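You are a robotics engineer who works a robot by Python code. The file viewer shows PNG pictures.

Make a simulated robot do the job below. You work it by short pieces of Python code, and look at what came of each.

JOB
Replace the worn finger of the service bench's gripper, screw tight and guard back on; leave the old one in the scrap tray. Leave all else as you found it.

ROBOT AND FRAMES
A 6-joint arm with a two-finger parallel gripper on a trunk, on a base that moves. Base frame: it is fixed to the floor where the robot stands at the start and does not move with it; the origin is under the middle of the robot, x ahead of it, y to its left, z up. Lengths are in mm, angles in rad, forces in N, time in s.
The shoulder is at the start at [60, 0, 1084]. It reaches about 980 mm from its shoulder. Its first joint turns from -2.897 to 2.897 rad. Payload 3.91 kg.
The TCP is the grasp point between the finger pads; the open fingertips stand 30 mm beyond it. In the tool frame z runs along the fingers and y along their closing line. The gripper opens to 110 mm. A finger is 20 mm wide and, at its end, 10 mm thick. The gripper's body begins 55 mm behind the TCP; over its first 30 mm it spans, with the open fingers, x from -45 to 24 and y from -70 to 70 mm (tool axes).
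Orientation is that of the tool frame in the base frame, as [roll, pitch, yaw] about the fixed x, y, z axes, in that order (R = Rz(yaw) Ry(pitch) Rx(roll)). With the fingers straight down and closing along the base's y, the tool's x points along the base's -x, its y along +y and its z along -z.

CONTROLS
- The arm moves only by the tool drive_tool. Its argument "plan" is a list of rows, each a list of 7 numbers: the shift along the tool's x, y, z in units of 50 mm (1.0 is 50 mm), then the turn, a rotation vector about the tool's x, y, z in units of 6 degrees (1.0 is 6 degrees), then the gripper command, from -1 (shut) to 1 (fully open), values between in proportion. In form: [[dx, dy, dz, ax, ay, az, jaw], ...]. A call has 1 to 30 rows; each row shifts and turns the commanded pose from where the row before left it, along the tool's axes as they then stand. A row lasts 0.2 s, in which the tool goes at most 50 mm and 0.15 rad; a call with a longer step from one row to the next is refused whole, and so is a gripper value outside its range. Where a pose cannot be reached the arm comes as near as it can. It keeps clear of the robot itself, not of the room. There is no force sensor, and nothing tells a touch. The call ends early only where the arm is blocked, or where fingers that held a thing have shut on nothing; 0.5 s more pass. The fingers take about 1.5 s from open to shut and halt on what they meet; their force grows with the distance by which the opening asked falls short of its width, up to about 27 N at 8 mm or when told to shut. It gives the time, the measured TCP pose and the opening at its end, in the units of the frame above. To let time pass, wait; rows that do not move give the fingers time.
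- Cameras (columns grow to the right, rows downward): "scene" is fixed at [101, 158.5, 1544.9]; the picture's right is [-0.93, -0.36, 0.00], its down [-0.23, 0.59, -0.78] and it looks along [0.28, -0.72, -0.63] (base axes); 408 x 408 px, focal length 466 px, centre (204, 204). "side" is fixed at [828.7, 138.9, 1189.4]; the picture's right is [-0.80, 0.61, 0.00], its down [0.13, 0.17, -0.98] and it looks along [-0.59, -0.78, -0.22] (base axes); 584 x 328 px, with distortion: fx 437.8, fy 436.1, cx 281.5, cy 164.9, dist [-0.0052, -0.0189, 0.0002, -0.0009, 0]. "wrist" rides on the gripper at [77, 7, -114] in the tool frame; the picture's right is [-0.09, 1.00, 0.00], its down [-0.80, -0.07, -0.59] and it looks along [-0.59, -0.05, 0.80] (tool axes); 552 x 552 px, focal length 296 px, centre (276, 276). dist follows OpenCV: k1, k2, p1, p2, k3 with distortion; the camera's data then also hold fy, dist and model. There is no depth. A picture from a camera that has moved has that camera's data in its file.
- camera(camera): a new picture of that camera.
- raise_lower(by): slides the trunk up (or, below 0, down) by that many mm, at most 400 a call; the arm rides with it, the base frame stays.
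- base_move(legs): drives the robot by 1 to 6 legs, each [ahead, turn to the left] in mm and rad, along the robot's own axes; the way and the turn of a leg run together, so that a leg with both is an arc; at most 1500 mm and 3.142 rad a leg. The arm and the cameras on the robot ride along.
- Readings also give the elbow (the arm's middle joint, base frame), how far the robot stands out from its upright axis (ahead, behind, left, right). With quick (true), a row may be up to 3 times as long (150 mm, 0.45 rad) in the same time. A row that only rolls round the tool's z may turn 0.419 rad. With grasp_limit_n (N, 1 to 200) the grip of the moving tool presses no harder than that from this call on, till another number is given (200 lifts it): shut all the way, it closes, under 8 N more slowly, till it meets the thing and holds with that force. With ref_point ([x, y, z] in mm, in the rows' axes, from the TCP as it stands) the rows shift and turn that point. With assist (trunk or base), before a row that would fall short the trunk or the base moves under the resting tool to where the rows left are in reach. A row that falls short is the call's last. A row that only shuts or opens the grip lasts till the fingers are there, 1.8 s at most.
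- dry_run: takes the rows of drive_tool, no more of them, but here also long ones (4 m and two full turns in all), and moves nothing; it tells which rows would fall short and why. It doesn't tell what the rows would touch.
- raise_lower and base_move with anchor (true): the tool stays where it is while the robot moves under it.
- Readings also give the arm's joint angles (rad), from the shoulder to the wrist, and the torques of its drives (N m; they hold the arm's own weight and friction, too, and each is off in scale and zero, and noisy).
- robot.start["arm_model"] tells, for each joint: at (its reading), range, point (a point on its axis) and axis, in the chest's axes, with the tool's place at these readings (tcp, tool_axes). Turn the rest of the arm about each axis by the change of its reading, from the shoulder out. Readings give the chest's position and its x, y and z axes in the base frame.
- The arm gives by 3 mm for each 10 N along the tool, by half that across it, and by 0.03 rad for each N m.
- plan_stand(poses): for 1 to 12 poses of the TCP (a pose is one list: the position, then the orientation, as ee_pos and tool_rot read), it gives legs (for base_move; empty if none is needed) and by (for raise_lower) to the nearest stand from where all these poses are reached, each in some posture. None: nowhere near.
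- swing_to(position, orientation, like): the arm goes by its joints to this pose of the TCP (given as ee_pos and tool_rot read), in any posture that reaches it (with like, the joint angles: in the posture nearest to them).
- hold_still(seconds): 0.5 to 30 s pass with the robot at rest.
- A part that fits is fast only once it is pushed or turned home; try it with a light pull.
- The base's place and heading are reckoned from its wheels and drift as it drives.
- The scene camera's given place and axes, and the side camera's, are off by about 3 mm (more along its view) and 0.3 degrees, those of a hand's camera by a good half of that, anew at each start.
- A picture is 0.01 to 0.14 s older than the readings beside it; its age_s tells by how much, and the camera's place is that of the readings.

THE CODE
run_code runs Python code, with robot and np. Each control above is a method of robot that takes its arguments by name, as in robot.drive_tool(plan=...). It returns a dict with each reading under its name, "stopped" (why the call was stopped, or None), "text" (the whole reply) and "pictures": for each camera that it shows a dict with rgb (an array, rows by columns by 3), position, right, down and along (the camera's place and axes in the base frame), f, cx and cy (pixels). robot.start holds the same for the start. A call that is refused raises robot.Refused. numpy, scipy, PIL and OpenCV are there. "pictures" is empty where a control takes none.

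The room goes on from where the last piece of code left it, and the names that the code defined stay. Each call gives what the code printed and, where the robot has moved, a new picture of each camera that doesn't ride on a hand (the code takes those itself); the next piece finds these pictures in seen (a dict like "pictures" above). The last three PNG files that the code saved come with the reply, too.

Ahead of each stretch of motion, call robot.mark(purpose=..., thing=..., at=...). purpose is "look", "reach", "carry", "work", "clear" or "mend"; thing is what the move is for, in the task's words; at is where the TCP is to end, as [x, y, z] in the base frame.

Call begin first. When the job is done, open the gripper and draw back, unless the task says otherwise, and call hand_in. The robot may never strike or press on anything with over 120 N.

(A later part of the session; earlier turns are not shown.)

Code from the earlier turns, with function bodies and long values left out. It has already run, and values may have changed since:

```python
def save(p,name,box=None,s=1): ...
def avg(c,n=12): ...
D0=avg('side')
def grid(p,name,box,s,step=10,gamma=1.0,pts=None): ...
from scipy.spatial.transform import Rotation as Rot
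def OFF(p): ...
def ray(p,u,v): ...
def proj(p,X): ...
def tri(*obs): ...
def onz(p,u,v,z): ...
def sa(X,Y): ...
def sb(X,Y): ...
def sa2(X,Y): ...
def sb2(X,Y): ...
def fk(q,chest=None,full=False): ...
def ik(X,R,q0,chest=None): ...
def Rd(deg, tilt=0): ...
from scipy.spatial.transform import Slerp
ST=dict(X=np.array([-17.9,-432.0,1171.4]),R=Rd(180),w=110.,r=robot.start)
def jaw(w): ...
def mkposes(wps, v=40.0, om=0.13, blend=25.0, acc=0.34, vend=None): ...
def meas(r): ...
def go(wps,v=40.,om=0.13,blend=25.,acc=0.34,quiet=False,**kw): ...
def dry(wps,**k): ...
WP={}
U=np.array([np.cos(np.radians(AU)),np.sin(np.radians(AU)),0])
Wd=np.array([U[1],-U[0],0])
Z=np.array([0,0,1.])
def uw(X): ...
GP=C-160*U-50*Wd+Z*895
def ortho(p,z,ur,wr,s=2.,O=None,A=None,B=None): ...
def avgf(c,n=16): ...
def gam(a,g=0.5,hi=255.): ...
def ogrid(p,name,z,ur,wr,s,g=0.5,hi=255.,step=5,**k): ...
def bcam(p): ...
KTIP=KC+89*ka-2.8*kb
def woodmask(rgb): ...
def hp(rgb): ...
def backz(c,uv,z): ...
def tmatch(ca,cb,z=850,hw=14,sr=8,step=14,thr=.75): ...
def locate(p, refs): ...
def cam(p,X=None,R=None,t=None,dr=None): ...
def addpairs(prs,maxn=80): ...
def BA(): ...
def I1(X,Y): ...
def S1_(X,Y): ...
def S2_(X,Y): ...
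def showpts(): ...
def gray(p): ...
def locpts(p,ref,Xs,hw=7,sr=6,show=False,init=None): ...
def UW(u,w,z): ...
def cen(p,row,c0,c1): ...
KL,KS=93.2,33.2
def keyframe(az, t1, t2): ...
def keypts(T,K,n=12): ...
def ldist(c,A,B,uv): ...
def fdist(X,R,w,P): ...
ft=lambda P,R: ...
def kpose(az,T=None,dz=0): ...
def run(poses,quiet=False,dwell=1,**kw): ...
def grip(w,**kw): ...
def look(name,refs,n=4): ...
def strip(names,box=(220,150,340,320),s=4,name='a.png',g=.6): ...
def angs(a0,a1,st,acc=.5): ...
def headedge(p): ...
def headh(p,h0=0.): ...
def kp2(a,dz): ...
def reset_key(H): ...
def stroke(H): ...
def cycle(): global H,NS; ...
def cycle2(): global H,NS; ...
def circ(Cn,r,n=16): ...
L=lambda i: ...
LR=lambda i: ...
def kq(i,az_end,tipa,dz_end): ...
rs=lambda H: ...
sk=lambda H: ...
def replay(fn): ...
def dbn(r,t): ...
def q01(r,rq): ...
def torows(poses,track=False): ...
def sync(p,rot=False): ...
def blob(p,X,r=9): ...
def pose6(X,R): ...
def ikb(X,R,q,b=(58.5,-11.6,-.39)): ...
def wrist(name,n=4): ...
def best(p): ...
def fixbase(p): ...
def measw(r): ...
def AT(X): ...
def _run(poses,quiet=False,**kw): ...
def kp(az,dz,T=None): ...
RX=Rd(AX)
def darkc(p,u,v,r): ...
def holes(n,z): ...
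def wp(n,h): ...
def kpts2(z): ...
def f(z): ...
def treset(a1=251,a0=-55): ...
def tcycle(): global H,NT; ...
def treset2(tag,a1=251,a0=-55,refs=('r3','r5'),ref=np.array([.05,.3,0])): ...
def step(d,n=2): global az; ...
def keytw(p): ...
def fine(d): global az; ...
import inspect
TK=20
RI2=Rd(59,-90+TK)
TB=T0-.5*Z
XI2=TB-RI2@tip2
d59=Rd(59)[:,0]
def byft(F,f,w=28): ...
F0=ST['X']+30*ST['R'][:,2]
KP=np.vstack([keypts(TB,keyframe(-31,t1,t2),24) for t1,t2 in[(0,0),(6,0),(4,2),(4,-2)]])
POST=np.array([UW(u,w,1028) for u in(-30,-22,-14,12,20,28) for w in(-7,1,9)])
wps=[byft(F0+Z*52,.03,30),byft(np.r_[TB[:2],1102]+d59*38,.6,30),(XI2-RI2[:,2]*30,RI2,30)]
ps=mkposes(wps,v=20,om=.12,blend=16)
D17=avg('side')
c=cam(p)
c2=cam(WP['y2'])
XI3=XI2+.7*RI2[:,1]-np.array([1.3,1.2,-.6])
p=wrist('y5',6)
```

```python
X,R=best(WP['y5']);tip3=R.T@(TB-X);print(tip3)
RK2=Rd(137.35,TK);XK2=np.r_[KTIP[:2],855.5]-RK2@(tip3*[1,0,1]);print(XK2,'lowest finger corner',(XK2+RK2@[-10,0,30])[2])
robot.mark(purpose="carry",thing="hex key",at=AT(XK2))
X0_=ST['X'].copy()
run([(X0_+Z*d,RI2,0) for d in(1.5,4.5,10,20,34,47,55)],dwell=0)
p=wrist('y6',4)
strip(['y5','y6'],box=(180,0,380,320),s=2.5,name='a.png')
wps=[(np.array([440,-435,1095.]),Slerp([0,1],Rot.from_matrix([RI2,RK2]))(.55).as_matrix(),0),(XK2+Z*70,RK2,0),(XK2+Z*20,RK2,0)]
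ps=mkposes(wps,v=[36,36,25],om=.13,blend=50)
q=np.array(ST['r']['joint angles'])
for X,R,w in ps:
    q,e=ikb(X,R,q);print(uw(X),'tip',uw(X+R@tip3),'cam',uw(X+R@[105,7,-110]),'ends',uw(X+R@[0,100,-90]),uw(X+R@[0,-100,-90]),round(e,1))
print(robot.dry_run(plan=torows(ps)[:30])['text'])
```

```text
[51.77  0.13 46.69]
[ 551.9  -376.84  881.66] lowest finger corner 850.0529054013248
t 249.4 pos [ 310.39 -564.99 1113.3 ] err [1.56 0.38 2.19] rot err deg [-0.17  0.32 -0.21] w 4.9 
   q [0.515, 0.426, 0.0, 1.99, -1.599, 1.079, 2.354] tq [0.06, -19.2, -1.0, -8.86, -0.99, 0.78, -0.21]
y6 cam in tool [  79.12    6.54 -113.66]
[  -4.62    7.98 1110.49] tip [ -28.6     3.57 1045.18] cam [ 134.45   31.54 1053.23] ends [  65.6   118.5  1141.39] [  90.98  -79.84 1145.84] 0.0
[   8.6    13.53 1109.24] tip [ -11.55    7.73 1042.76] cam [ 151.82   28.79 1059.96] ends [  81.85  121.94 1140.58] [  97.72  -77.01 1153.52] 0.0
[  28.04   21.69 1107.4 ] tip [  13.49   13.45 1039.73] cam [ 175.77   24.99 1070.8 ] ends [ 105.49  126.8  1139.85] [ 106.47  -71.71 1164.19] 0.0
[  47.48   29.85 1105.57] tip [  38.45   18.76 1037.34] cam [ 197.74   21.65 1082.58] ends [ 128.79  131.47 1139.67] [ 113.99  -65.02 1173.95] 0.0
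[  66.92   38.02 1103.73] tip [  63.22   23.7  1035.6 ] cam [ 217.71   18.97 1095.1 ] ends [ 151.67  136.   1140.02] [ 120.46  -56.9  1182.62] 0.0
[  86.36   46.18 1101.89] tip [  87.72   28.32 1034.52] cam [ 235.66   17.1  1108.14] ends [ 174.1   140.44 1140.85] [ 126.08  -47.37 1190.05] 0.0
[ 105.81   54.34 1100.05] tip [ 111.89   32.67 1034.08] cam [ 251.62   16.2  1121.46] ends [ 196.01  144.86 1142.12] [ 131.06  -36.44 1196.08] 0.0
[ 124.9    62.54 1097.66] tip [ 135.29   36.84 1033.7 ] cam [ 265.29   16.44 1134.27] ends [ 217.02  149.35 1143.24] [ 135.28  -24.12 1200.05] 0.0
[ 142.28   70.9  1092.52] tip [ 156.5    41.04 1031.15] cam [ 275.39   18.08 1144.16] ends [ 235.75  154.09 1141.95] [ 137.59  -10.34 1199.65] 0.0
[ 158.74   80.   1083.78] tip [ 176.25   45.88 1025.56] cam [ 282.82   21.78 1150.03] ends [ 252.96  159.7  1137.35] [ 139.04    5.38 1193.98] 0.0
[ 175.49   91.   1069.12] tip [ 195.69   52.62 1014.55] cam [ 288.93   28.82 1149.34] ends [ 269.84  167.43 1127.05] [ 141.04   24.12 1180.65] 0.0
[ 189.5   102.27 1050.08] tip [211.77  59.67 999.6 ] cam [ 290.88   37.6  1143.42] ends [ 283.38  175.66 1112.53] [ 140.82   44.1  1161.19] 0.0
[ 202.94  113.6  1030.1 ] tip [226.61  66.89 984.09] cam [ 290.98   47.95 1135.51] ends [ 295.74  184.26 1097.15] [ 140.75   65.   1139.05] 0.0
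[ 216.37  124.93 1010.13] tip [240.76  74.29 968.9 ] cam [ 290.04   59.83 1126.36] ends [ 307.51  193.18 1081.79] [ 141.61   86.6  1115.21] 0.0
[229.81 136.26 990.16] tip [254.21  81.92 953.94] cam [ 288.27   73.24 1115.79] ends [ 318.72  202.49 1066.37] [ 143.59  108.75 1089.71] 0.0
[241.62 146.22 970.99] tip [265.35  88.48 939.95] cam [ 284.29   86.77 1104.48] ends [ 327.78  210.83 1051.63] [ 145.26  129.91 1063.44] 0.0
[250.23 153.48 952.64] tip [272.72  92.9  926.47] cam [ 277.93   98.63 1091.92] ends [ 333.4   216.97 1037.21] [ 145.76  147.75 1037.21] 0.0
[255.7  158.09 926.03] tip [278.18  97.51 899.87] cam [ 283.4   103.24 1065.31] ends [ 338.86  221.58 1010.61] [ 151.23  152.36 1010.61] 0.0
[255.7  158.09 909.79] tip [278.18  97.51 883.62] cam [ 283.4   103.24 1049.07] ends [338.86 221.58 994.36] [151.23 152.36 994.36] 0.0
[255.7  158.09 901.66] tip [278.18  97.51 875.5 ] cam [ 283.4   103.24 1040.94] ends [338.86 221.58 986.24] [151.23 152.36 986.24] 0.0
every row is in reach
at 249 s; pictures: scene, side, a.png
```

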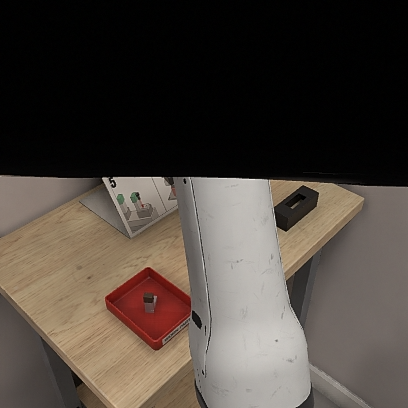

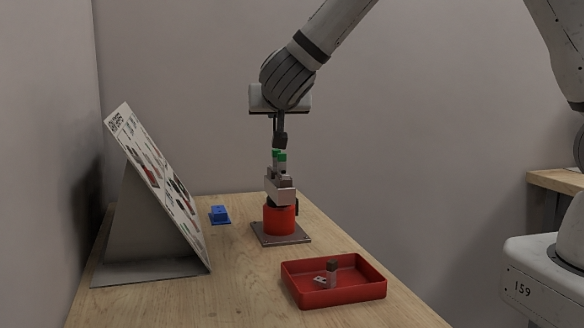

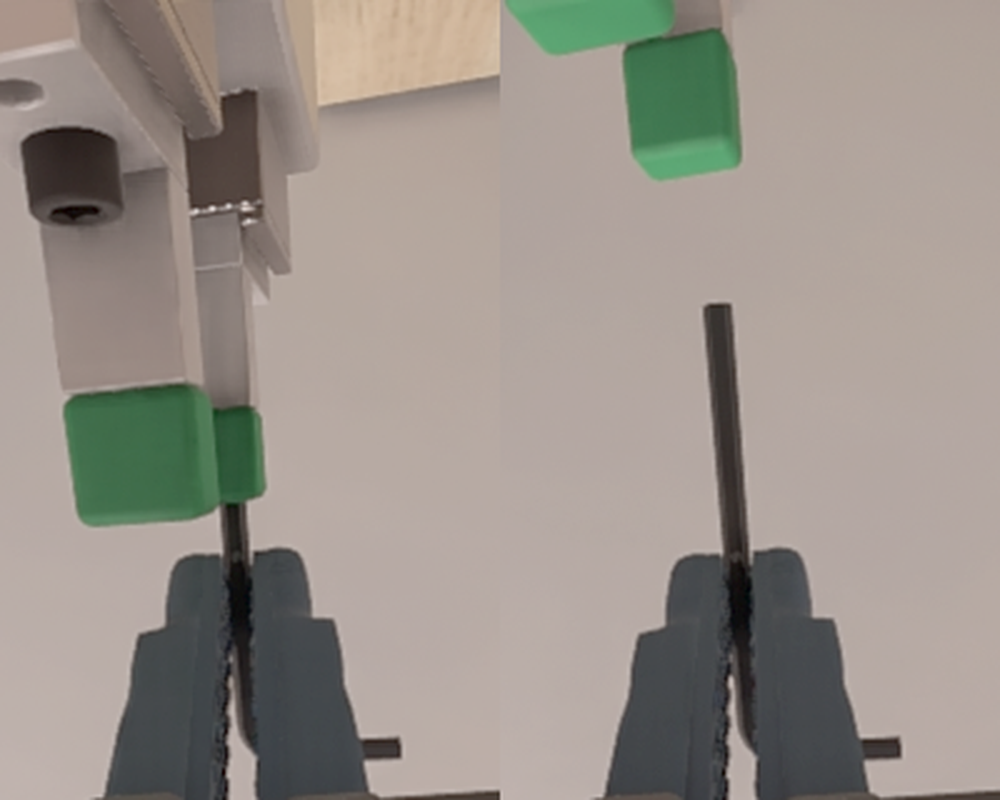

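```python
wps[0]=(np.array([440,-435,1125.]),wps[0][1],0)
XK2[2]=882.6
go([wps[0],(XK2+Z*70,RK2,0),(XK2+Z*16,RK2,0)],v=[36,36,22],om=.13,blend=60,dwell=2)
p=look('y7',('k1','k5','k3'),4)
strip(['y6','y7','k5'],box=(180,60,380,320),s=2,name='a.png')
```

```text
t 253.8 pos [ 552.32 -377.79  895.7 ] err [ 0.43 -0.98 -2.88] rot err deg [-0.26  0.4  -0.42] w 4.9 
   q [0.293, 0.873, 0.0, 1.445, 0.016, 1.173, 0.058] tq [0.18, -27.76, -1.0, -8.1, -0.25, 0.23, -0.15]
y7 cam in tool [  76.97    6.72 -113.09]
n 1077 res px 0.0949382085580055 d [-0.27  0.22 -0.26 -0.07 -0.17  0.14]
   vs cmd [ 0.17 -0.32 -3.67] [-0.35  0.2  -0.2 ] age 0.117
at 254 s; pictures: scene, side, a.png
```

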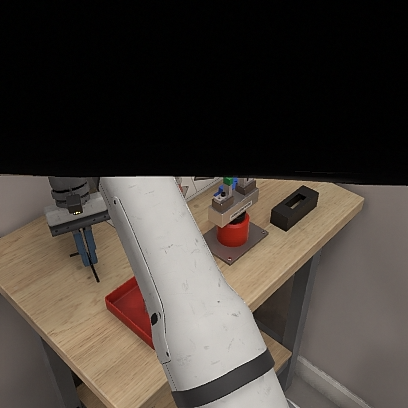

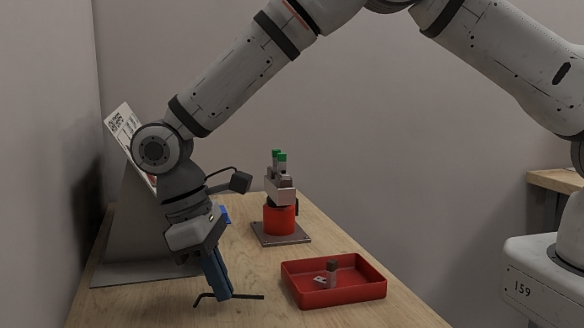

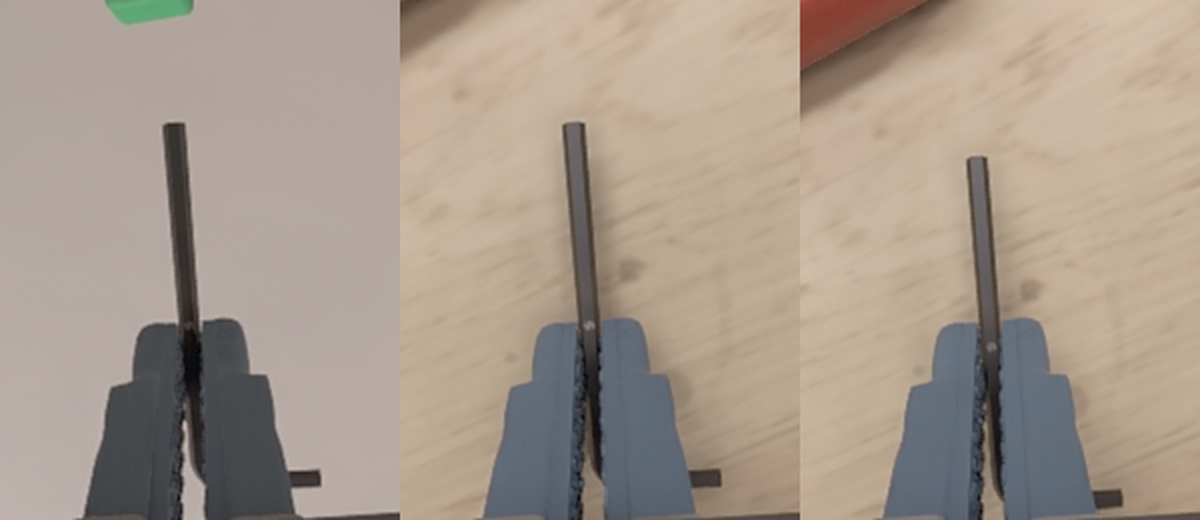

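```python
X0_=ST['X'].copy()
run([(X0_-Z*d,RK2,0) for d in(3,7.5,11,12.5)],dwell=1)
p=look('y8',('k1','k5','k3'),3);print(p['pose'][0])
robot.mark(purpose="clear",thing="hex key",at=AT(XK2+Z*40))
grip(18)
p=wrist('y9',3)
strip(['y8','y9','k3'],box=(180,60,380,320),s=2,name='a.png')
sl_=Slerp([0,1],Rot.from_matrix([RK2,RX]))
wps=[(ST['X']+Z*60,RK2,20),(UW(110,20,1092),sl_(.5).as_matrix(),50),(UW(-155,-50,1092),RX,72),(GP+Z*50,RX,72)]
ps=mkposes(wps,v=[30,42,42,36],om=.13,blend=70)
q=np.array(ST['r']['joint angles'])
FIX=np.vstack([POST,[UW(u,w,985) for u in(-63,-30,0,30,62) for w in(-21,23)]])
for X,R,w in ps:
    q,e=ikb(X,R,q);print(uw(X),round(fdist(X,R,w,FIX),1),'ends',uw(X+R@[0,100,-90]),uw(X+R@[0,-100,-90]),round(e,1))
print(robot.dry_run(plan=torows(ps)[:30])['text'])
```

```text
t 254.9 pos [ 552.6  -378.99  884.  ] err [ 0.68 -2.15 -2.12] rot err deg [-0.26  0.4  -0.42] w 4.9 
   q [0.295, 0.894, 0.0, 1.438, 0.016, 1.157, 0.056] tq [0.15, -27.51, -0.9, -7.83, -0.22, 0.22, -0.24]
y8 cam in tool [  77.22    6.63 -114.38]
n 991 res px 0.09865618659172527 d [-0.19  0.24  0.24 -0.05 -0.19  0.14]
   vs cmd [ 0.74 -1.93 -1.81] [-0.41  0.13 -0.2 ] age 0.117
[ 552.66 -378.77  884.3 ]
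t 255.7 pos [ 552.6  -379.19  883.6 ] err [ 0.68 -2.35 -2.52] rot err deg [-0.26  0.4  -0.42] w 17.8 
   q [0.295, 0.894, 0.0, 1.438, 0.016, 1.157, 0.056] tq [-0.12, -27.32, -0.59, -7.9, -0.23, 0.32, -0.23]
y9 cam in tool [  77.25    6.63 -114.47]
[255.7  158.11 895.86] 170.4 ends [338.88 221.59 980.43] [151.23 152.38 980.43] 0.0
[255.7  158.11 915.34] 168.4 ends [338.87 221.59 999.91] [151.23 152.38 999.92] 0.0
[246.83 149.7  946.4 ] 157.3 ends [ 330.    213.19 1030.97] [ 142.36  143.97 1030.97] 0.0
[235.01 138.5  964.3 ] 146.0 ends [ 323.5   190.63 1051.2 ] [ 129.31  142.93 1047.4 ] 0.0
[219.71 124.   982.03] 134.0 ends [ 312.43  163.23 1071.26] [ 113.99  139.51 1063.77] 0.0
[ 201.28  106.53 1000.6 ] 124.0 ends [ 296.61  132.4  1091.94] [  96.9   133.07 1081.22] 0.0
[ 182.69   88.9  1019.22] 101.7 ends [ 278.95  101.15 1112.4 ] [  80.99  126.24 1098.99] 0.0
[ 164.09   71.27 1037.85] 80.4 ends [ 259.61   69.85 1132.57] [  66.37  119.03 1117.04] 0.0
[ 145.36   53.74 1056.28] 67.1 ends [ 238.47   38.81 1152.24] [  52.87  111.36 1135.18] 0.0
[ 124.58   37.84 1071.52] 63.0 ends [ 213.64    9.78 1168.38] [  38.48  104.63 1150.42] 0.0
[ 100.84   23.98 1082.64] 47.4 ends [ 184.27  -16.65 1180.05] [  22.18   99.08 1161.82] 0.0
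[  71.69   11.33 1089.88] 35.1 ends [ 148.01  -41.09 1187.49] [   1.42   93.79 1169.64] 0.0
[  39.24    1.31 1092.  ] 33.2 ends [ 107.07  -61.97 1189.45] [ -21.83   90.03 1172.62] 0.0
[   5.41   -7.63 1092.  ] 32.3 ends [  63.5   -80.64 1188.93] [ -45.78   86.17 1173.74] 0.0
[ -28.42  -16.56 1092.  ] 31.9 ends [  18.85  -98.04 1188.06] [ -69.21   81.06 1175.1 ] 0.0
[ -62.24  -25.5  1092.  ] 46.9 ends [ -26.74 -114.05 1186.85] [ -92.27   74.63 1176.69] 0.0
[ -95.8   -34.36 1091.71] 71.5 ends [ -72.8  -128.49 1185.04] [-114.86   66.92 1178.19] 0.0
[-123.44  -41.6  1085.08] 89.1 ends [-113.5  -139.71 1176.6 ] [-131.51   59.45 1173.53] 0.0
[-142.85  -46.59 1069.8 ] 89.4 ends [-142.85 -146.59 1159.8 ] [-142.85   53.41 1159.8 ] 0.0
[-154.09  -49.35 1046.22] 87.2 ends [-154.09 -149.35 1136.22] [-154.09   50.65 1136.22] 0.0
[-157.64  -50.   1014.41] 84.9 ends [-157.64 -150.   1104.41] [-157.64   50.   1104.41] 0.0
[-158.81  -50.    980.05] 71.3 ends [-158.81 -150.   1070.05] [-158.81   50.   1070.05] 0.0
[-159.6   -50.    956.68] 58.1 ends [-159.6  -150.   1046.68] [-159.6    50.   1046.68] 0.0
[-160.  -50.  945.] 54.1 ends [-160. -150. 1035.] [-160.   50. 1035.] 0.0
every row is in reach
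at 256 s; pictures: scene, side, a.png
```

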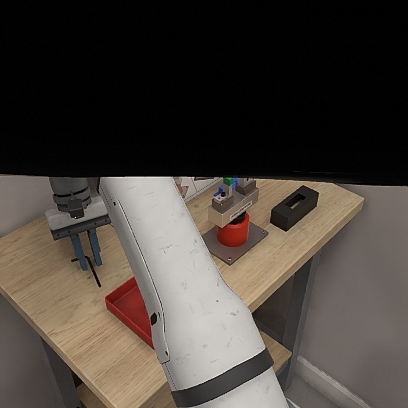

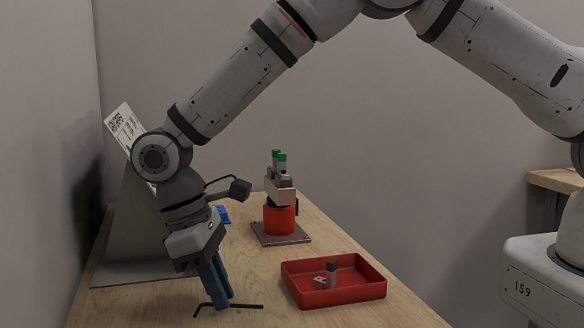

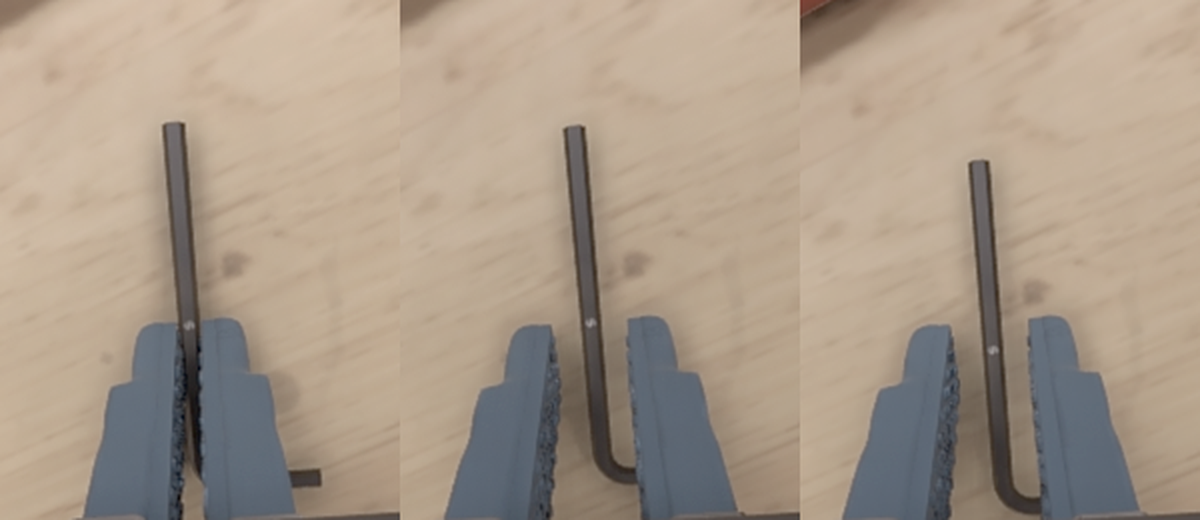

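```python
robot.mark(purpose="reach",thing="guard",at=AT(GP))
run(ps,dwell=2)
p=look('h1',('g6','m1','s1'),4)
save(p,'a.png',None,2)
D18=avg('side');save(np.vstack([D0['rgb'][130:328,150:420],D18['rgb'][130:328,150:420]]),'b.png',None,3)
strip(['g2','g5','g6'],box=(76,0,476,400),s=1.2,name='c.png')
for n in['g1','g2','g3','g4','g5','g6']:
    p=WP[n];print(n,uw(p['cmd'][0]),uw(best(p)[0]),uw(p['pose'][0]) if 'pose' in p else None,p['width'])
```

```text
t 261.0 pos [ 201.92 -682.28  944.9 ] err [ 0.85 -0.37 -0.1 ] rot err deg [-0.41  0.21 -0.25] w 72.7 
   q [1.052, 0.855, 0.0, 1.285, -0.005, 0.995, -2.616] tq [-0.11, -28.88, -0.64, -8.83, -0.24, -0.19, -0.14]
h1 cam in tool [  77.42    7.72 -113.98]
n 150 res px 0.12832671783817773 d [-0.46 -0.08 -0.88  0.02  0.1   0.12]
   vs cmd [ 0.02 -0.05 -1.06] [-0.4   0.25 -0.11] age 0.117
g1 [   0.    0. 1075.] [   0.46    0.75 1075.8 ] [   0.58    0.63 1075.31] 73.6
g2 [  -1.     1.2 1003. ] [  -1.73    2.64 1003.31] [  -1.26    2.15 1002.82] 57.3
g3 [  -1.     1.2 1003. ] [  -1.36    0.95 1003.79] [  -1.41    1.15 1002.92] 44.5
g4 [  -1.     0.1 1019. ] [  -0.97    0.42 1019.98] [  -0.5     1.01 1019.63] 44.5
g5 [-160.  -50.  895.] [-161.7   -49.19  895.18] None 44.5
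g6 [-160.  -50.  895.] [-161.57  -49.13  895.06] [-161.86  -49.42  894.64] 62.5
at 261 s; pictures: scene, side, a.png, b.png, c.png
```

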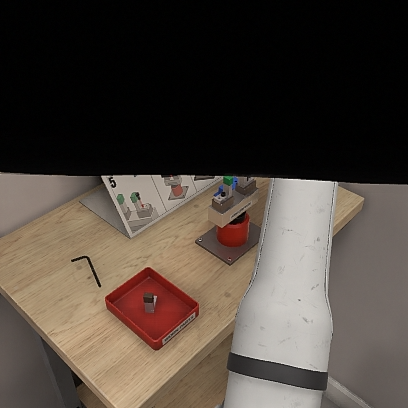

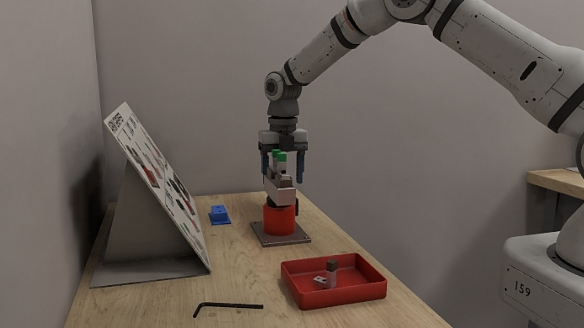

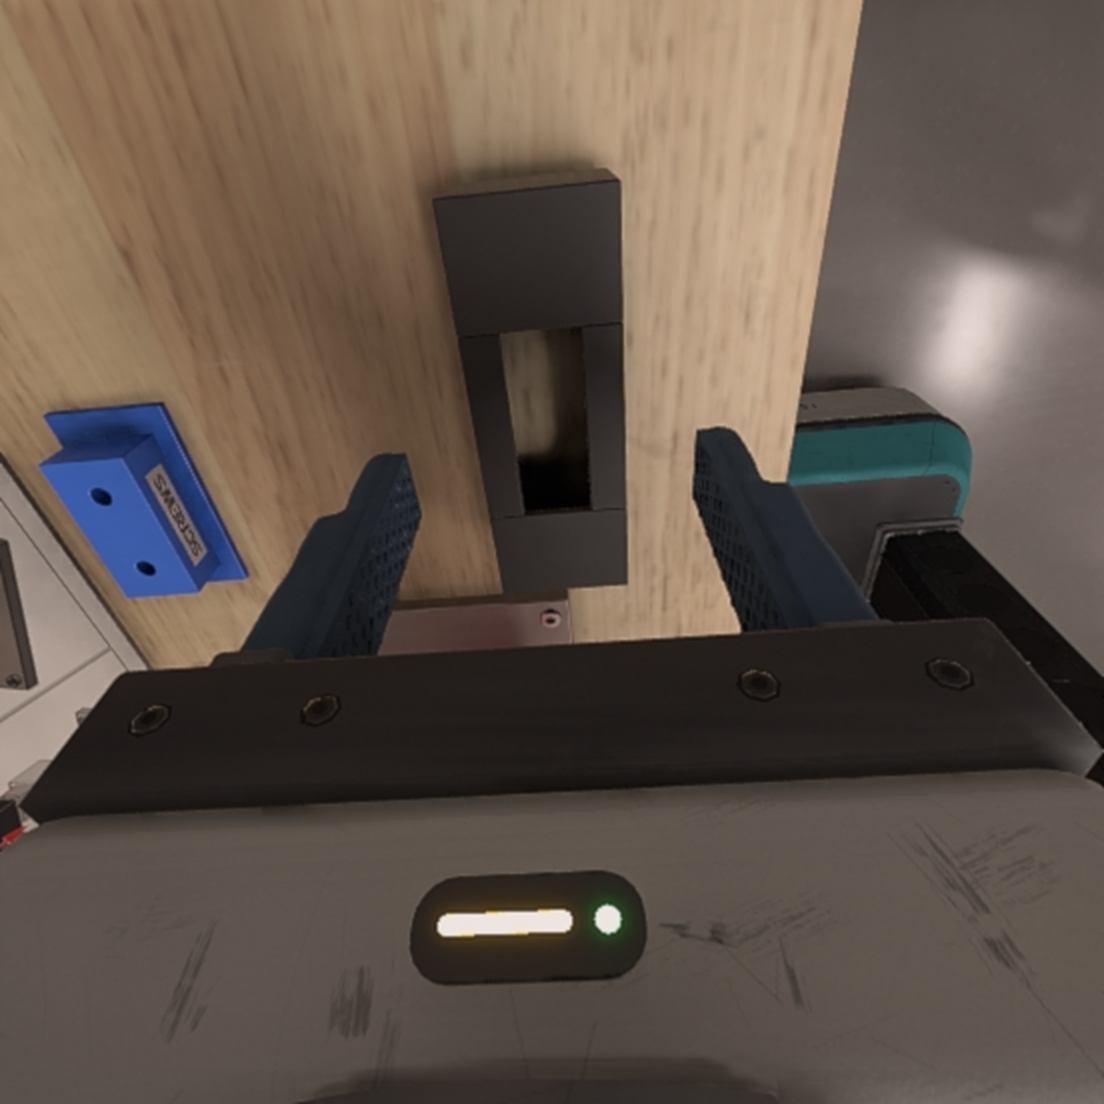

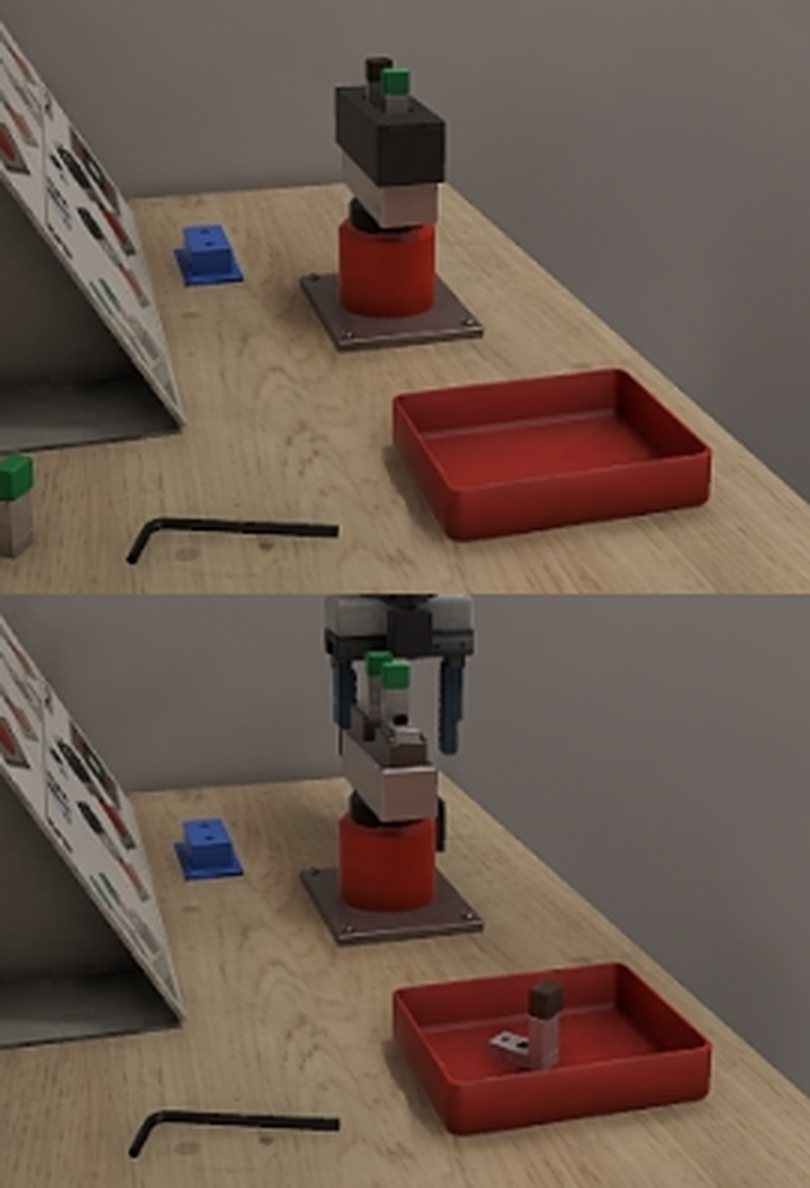

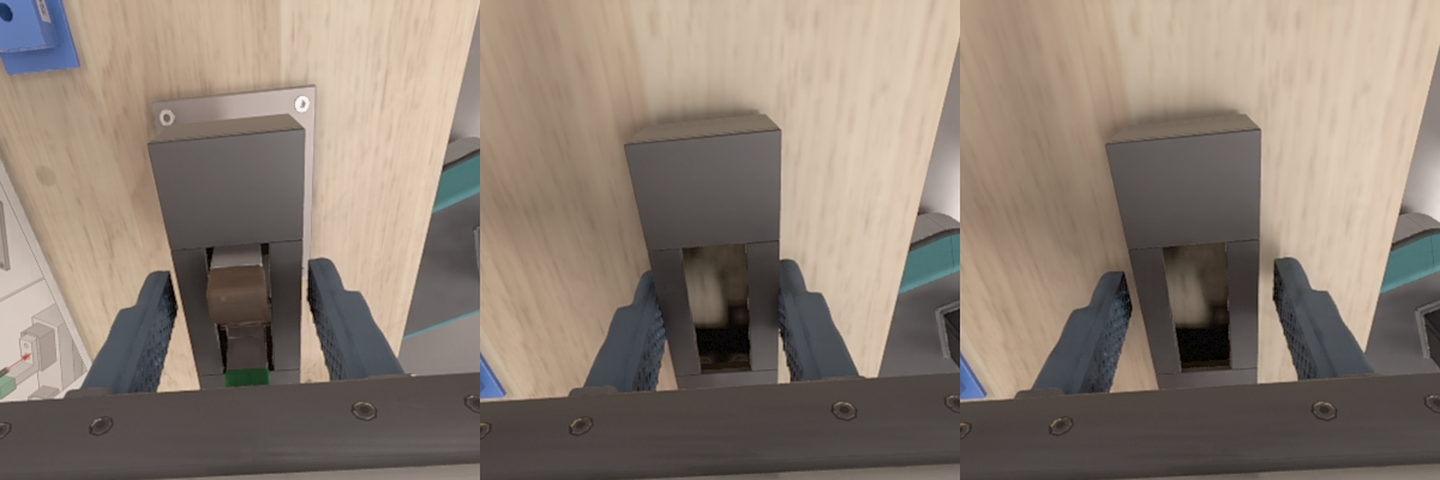

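```python
for n in['g2','g3','g4','g6','h1']: print(n,np.degrees(Rot.from_matrix(WP[n]['pose'][1]@RX.T).as_rotvec()))
sync(WP['h1'],True)
Xg,Rg=WP['g6']['pose']
go([(Xg,Rg,58)],v=20,dwell=1)
grip(0)
p=look('h2',('g6','h1'),4);print(uw(p['pose'][0]))
strip(['g3','g4','h2'],box=(76,0,476,400),s=1.2,name='a.png')
a_=WP['g3']['rgb'].astype(float).mean(2);b_=p['rgb'].astype(float).mean(2)
save(np.dstack([a_,b_,b_]).clip(0,255).astype(np.uint8),'b.png',(170,70,380,340),4)
```

```text
g2 [-0.04  0.02  0.19]
g3 [-0.01  0.09  0.22]
g4 [0.03 0.05 0.15]
g6 [0.01 0.05 0.19]
h1 [-0.39  0.25 -0.11]
t 262.9 pos [ 200.31 -683.05  896.1 ] err [-0.61  0.73  1.45] rot err deg [-0.06 -0.18 -0.25] w 56.6 
   q [1.056, 0.929, 0.0, 1.286, 0.003, 0.929, -2.628] tq [-0.15, -29.0, -0.95, -9.08, -0.26, -0.23, -0.23]
t 264.0 pos [ 200.41 -683.05  896.  ] err [-0.51  0.73  1.35] rot err deg [-0.06 -0.18 -0.25] w 44.1 
   q [1.056, 0.929, 0.0, 1.286, 0.003, 0.929, -2.628] tq [-0.32, -28.91, -0.77, -8.8, -0.22, -0.2, -0.25]
h2 cam in tool [  77.67    7.33 -113.32]
n 235 res px 0.061801062221803704 d [-0.32 -0.6  -0.37  0.05 -0.01  0.11]
   vs cmd [-1.01  0.29  0.6 ] [ 0.04 -0.24 -0.1 ] age 0.117
[-161.95  -50.48  895.24]
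at 264 s; pictures: scene, side, a.png, b.png
```

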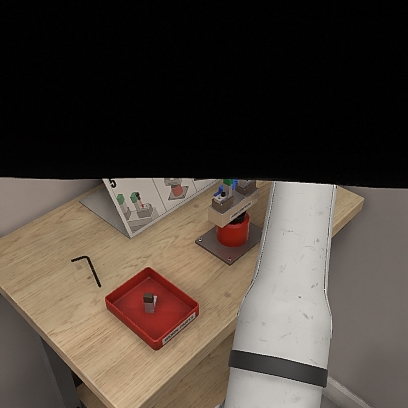

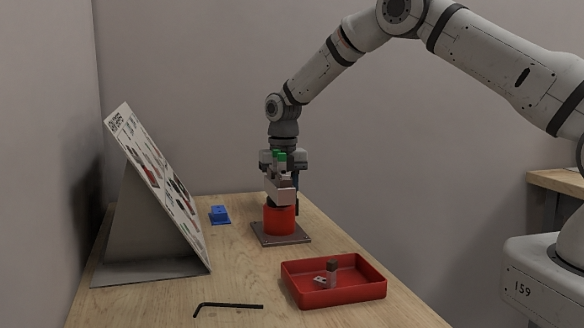

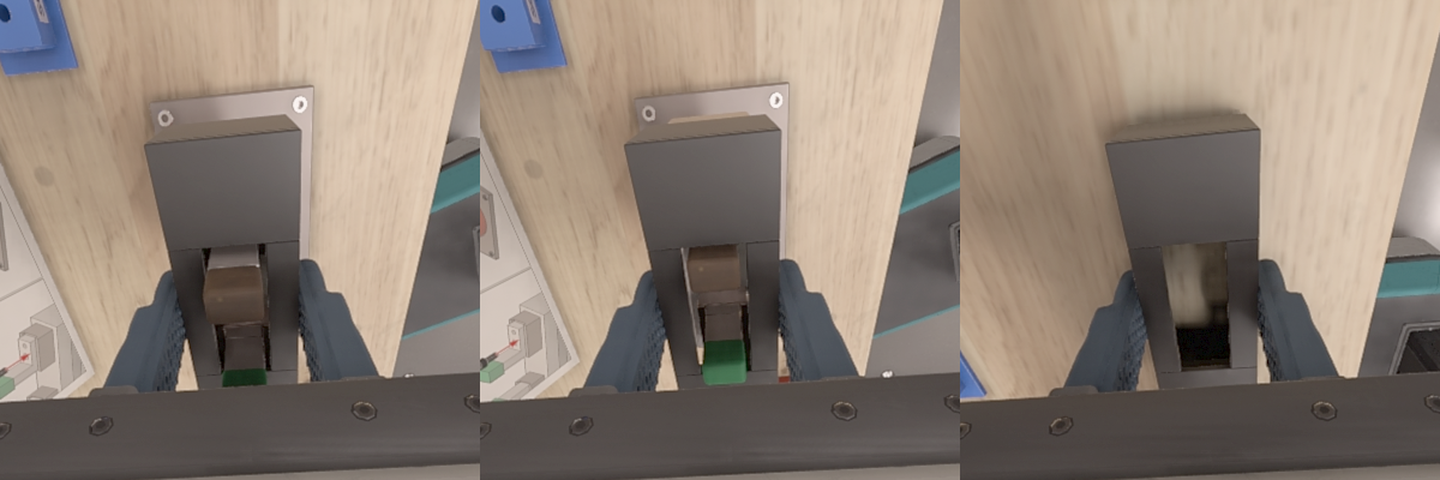

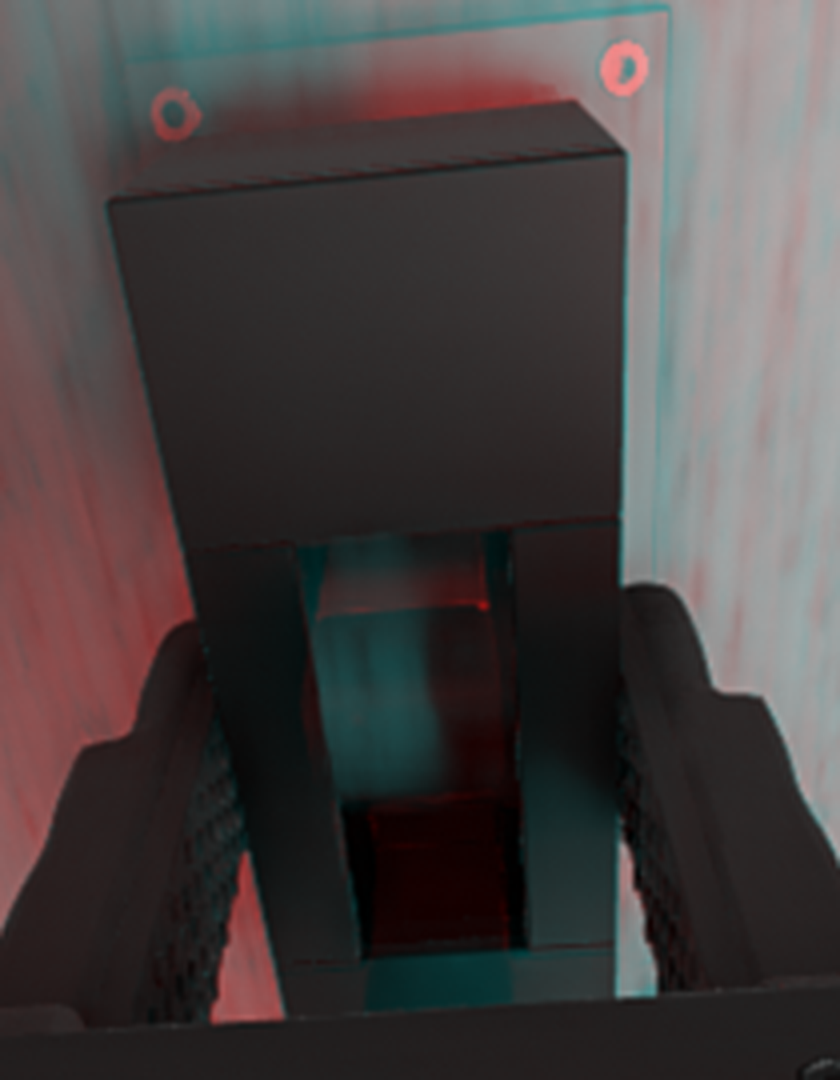

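```python
X3_,R3_=WP['g3']['pose'];GS=UW(-1.2,1.15,1002.9)
robot.mark(purpose="carry",thing="guard",at=AT(GS))
Rc_=Rot.from_rotvec(np.radians([0,.15,.08])).as_matrix()@R3_
wps=[(UW(-160,-40,1105),Rc_,0),(GS+Z*104,Rc_,0),(GS+Z*44,Rc_,0)]
ps=mkposes(wps,v=[32,28,16],blend=42)
for X,R,w in ps:print(uw(X))
```

```text
[-161.74  -48.98  904.97]
[-161.56  -48.05  925.63]
[-161.3   -46.69  956.  ]
[-161.03  -45.32  986.37]
[-160.77  -43.96 1016.74]
[-160.5   -42.6  1047.11]
[-159.05  -40.98 1076.25]
[-148.67  -37.46 1095.86]
[-130.88  -32.5  1104.36]
[-106.08  -26.03 1105.65]
[ -80.33  -19.36 1105.95]
[ -54.58  -12.68 1106.26]
[ -29.87   -6.28 1105.79]
[ -12.33   -1.73 1099.94]
[  -4.06    0.41 1090.67]
[  -1.21    1.15 1077.6 ]
[  -1.2     1.15 1062.41]
[  -1.2     1.15 1052.07]
[  -1.2     1.15 1046.9 ]
at 264 s; pictures: none, as the robot has not moved
```

```python
run(ps,dwell=2)
p=look('h3',('g4','g2','g1','f1'),4);print(uw(p['pose'][0]),np.degrees(Rot.from_matrix(p['pose'][1]@R3_.T).as_rotvec()))
strip(['g4','h3'],box=(126,40,426,380),s=2,name='a.png')
```

```text
t 268.6 pos [ 308.54 -554.86 1048.8 ] err [-0.39 -0.3   1.9 ] rot err deg [-0.05 -0.37 -0.36] w 44.1 
   q [0.836, 0.504, 0.0, 1.621, 0.003, 1.018, -2.409] tq [-0.21, -22.97, -1.11, -9.7, -0.21, -0.07, -0.18]
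h3 cam in tool [  77.22    7.83 -113.82]
n 473 res px 0.05636389810420894 d [-0.14  0.35 -0.66  0.05 -0.01  0.14]
   vs cmd [-1.07  0.5   0.85] [ 0.09 -0.41 -0.17] age 0.116
[  -1.14   -0.01 1047.75] [ 0.09 -0.26 -0.1 ]
at 269 s; pictures: scene, side, a.png
```

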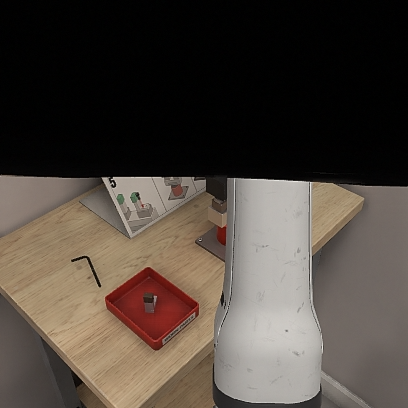

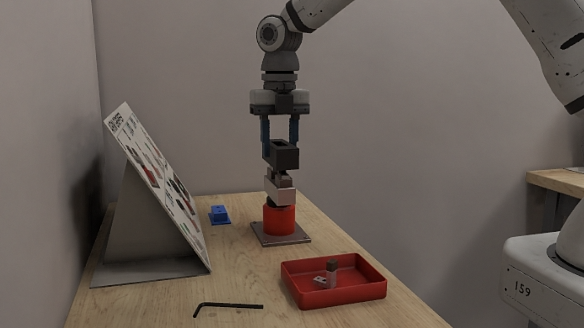

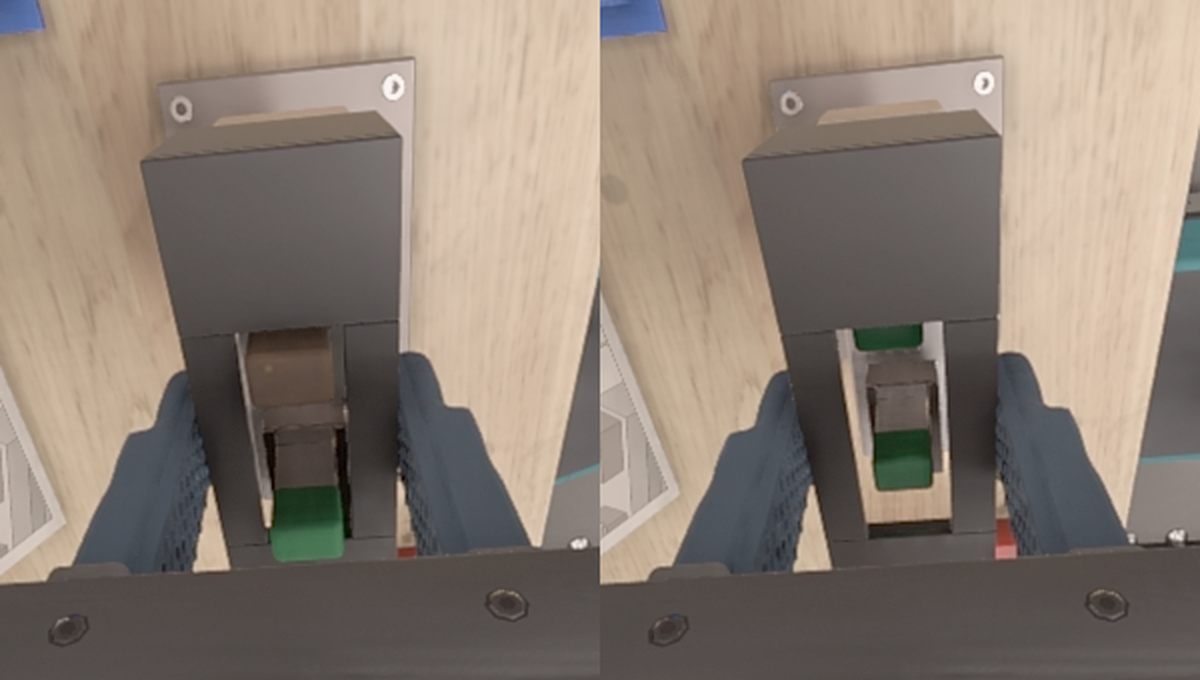

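```python
Rc_=Rot.from_rotvec(np.radians([-.06,.2,.08])).as_matrix()@ST['R']
X0_=ST['X'].copy();dc=Wd*.9
run([(X0_+dc*f-Z*d,Rc_,0) for d,f in((4,.6),(12,1),(21,1),(28,1),(32,1))],dwell=2)
p=look('h4',('g4','g2','g3'),4);print(uw(p['pose'][0]),np.degrees(Rot.from_matrix(p['pose'][1]@R3_.T).as_rotvec()))
strip(['g4','h4'],box=(126,40,426,380),s=2,name='a.png')
```

```text
t 270.1 pos [ 309.44 -555.07 1018.4 ] err [-0.32 -0.16  3.51] rot err deg [ 0.03 -0.07 -0.39] w 44.1 
   q [0.829, 0.541, 0.0, 1.651, -0.007, 0.949, -2.396] tq [0.28, -23.13, -1.25, -9.45, -0.29, -0.18, -0.19]
h4 cam in tool [  75.91    6.58 -112.44]
n 456 res px 0.04296135289521885 d [ 0.    0.56 -0.9   0.07  0.06  0.06]
   vs cmd [0.24 1.03 1.62] [ 0.02 -0.1  -0.3 ] age 0.116
[  -0.17    1.9  1016.51] [-0.04  0.25 -0.14]
at 270 s; pictures: scene, side, a.png
```

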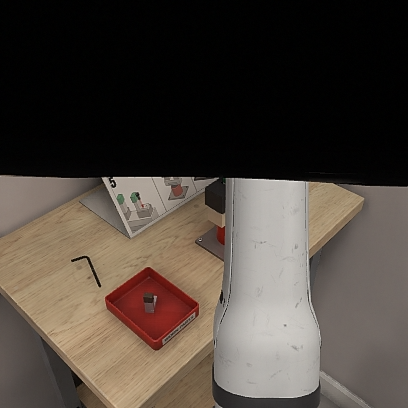

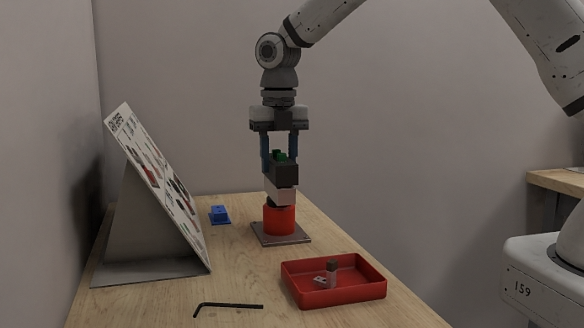

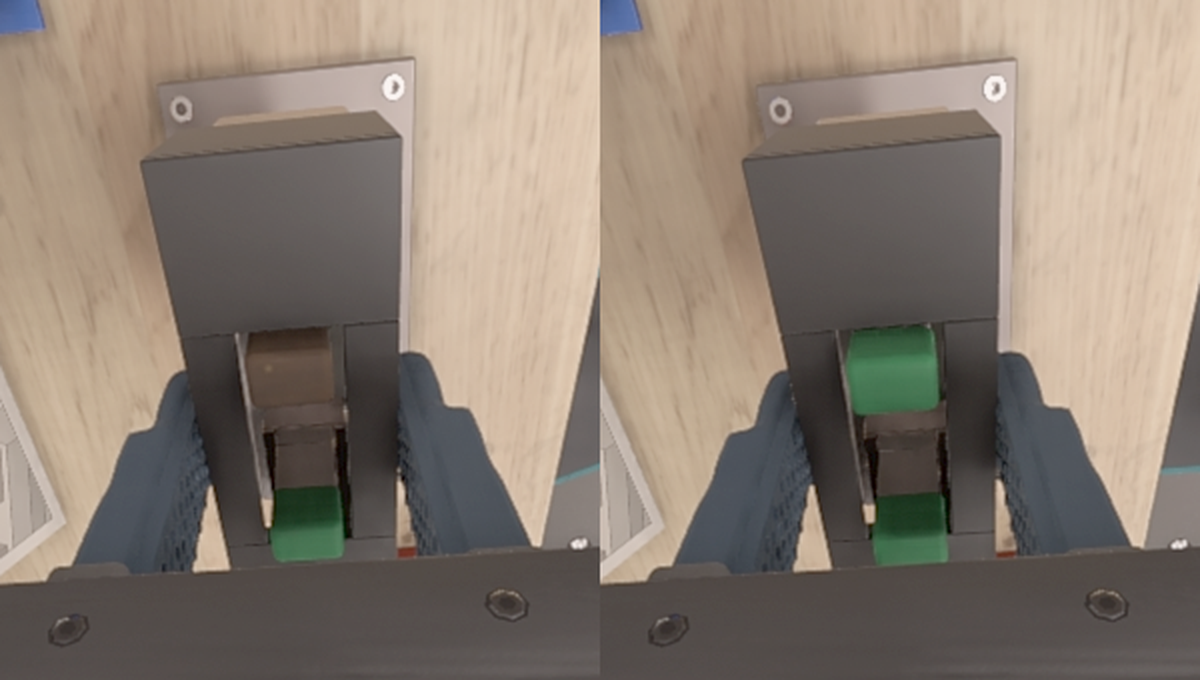

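```python
X0_=ST['X'].copy();dc=-U*.75-Wd*.4
Rc_=Rot.from_rotvec(np.radians([0,-.1,.08])).as_matrix()@ST['R']
run([(X0_+dc*f-Z*d,Rc_,0) for d,f in((1.5,.8),(4,1),(7,1),(10,1),(12.5,1),(14.5,1))],dwell=2)
p=look('h5',('g4','g2','g3'),4);print(uw(p['pose'][0]),np.degrees(Rot.from_matrix(p['pose'][1]@R3_.T).as_rotvec()))
strip(['g3','h5'],box=(126,40,426,380),s=2,name='a.png')
D19=avg('side');save(np.hstack([D0['rgb'][135:225,245:315],D19['rgb'][135:225,245:315]]),'b.png',None,8)
```

```text
t 271.9 pos [ 308.33 -555.96 1005.  ] err [-0.81 -0.49  4.6 ] rot err deg [-0.25 -0.05 -0.01] w 44.5 
   q [0.831, 0.56, 0.0, 1.658, -0.009, 0.922, -2.405] tq [-0.38, -18.23, -1.23, -7.04, -0.02, -0.14, -0.2]
h5 cam in tool [  76.88    5.24 -113.45]
n 436 res px 0.06606240405335484 d [-0.53  0.22 -0.02  0.48 -0.08  0.08]
   vs cmd [-0.46 -0.38  4.1 ] [ 0.21 -0.13  0.1 ] age 0.133
[  -2.49    1.43 1004.5 ] [0.15 0.12 0.34]
at 272 s; pictures: scene, side, a.png, b.png
```

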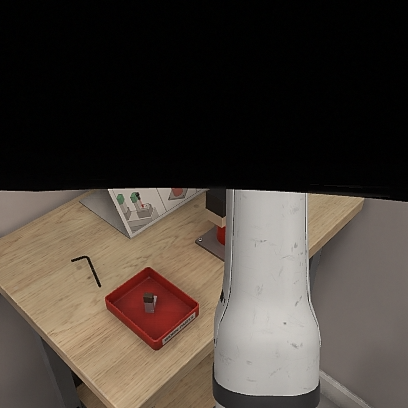

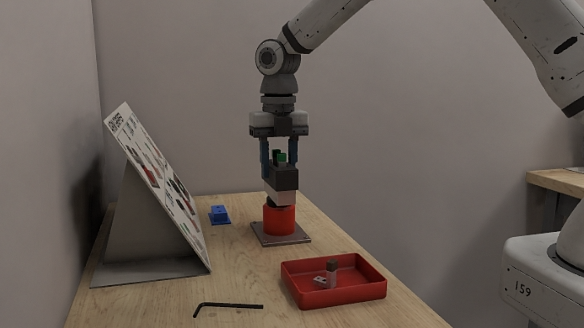

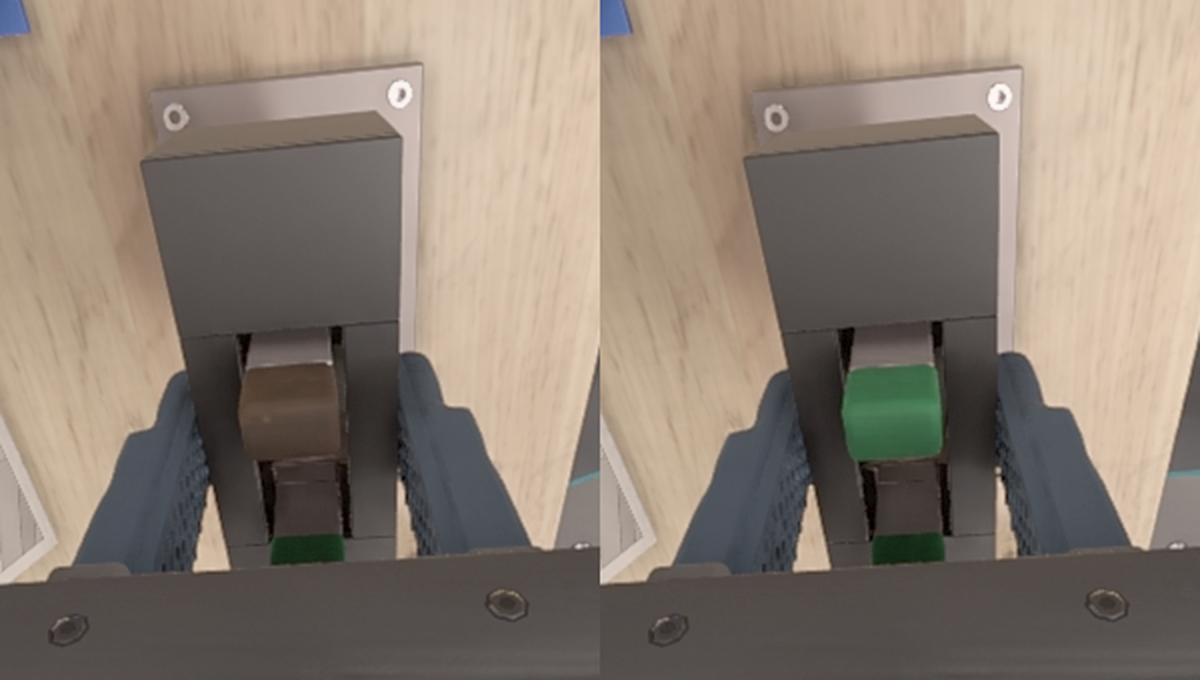

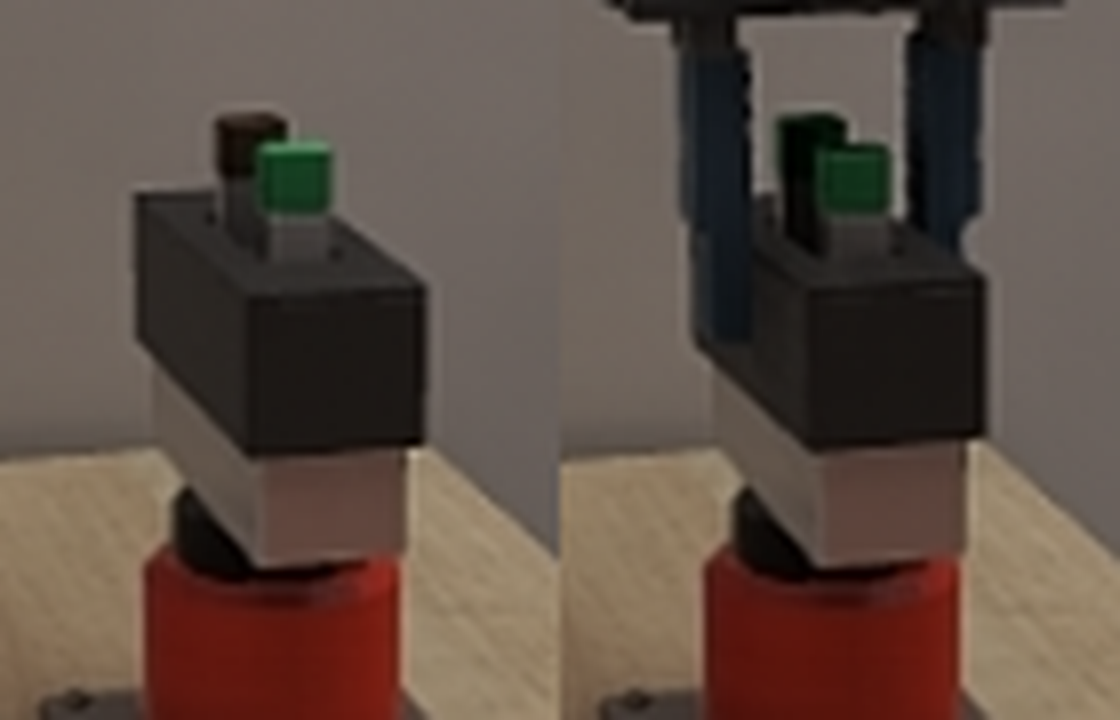

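```python
from scipy.optimize import least_squares
c3=cam(WP['g3'])
for nm,(u_,v_) in dict(tl=(197.3,120.7),tr=(326.5,108.3),sl=(244.5,206.5),sr=(297.5,201.5),sl2=(260,310),sr2=(301,307.5)).items():
    print(nm,uw(onz(c3,u_,v_,998)))
print('br',uw(onz(c3,314,95,958)))
def gedges(p,D=np.zeros(6),base=None):
    # edge offsets (px) of the guard along model lines, pose change D about its centre
    c=cam(p) if 'q' in p else p;g=np.asarray(p['rgb'],np.float32).mean(2);out=[]
    return c,g
a_=gam(WP['g3']['rgb'],.6);b_=gam(WP['h5']['rgb'],.6)
save(np.hstack([a_[85:135,185:335],b_[85:135,185:335]]),'a.png',None,5)
save(np.hstack([a_[190:330,210:335],b_[190:330,210:335]]),'b.png',None,5)
def vedge(im,x0,x1,y0,y1):
    pr=np.asarray(im['rgb'],float)[y0:y1,x0:x1].mean((1,2));lo,hi=pr[:2].mean(),pr[-2:].mean();return y1-np.clip((pr-lo)/(hi-lo),-.3,1.3).sum()
def gside(im): return np.array([vedge(im,281,292,186,197),vedge(im,280,292,166,176),vedge(im,265,275,177,193)])
print(gside(D0),gside(D19))
```

```text
tl [-62.36  23.81 998.  ]
tr [-62.41 -21.59 998.  ]
sl [-29.11  11.87 998.  ]
sr [-29.44 -10.27 998.  ]
sl2 [ 29.86  12.13 998.  ]
sr2 [ 29.92  -9.81 998.  ]
br [-62.81 -21.54 958.  ]
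[192.08 171.3  186.42] [191.27 170.69 185.73]
at 272 s; pictures: a.png, b.png
```

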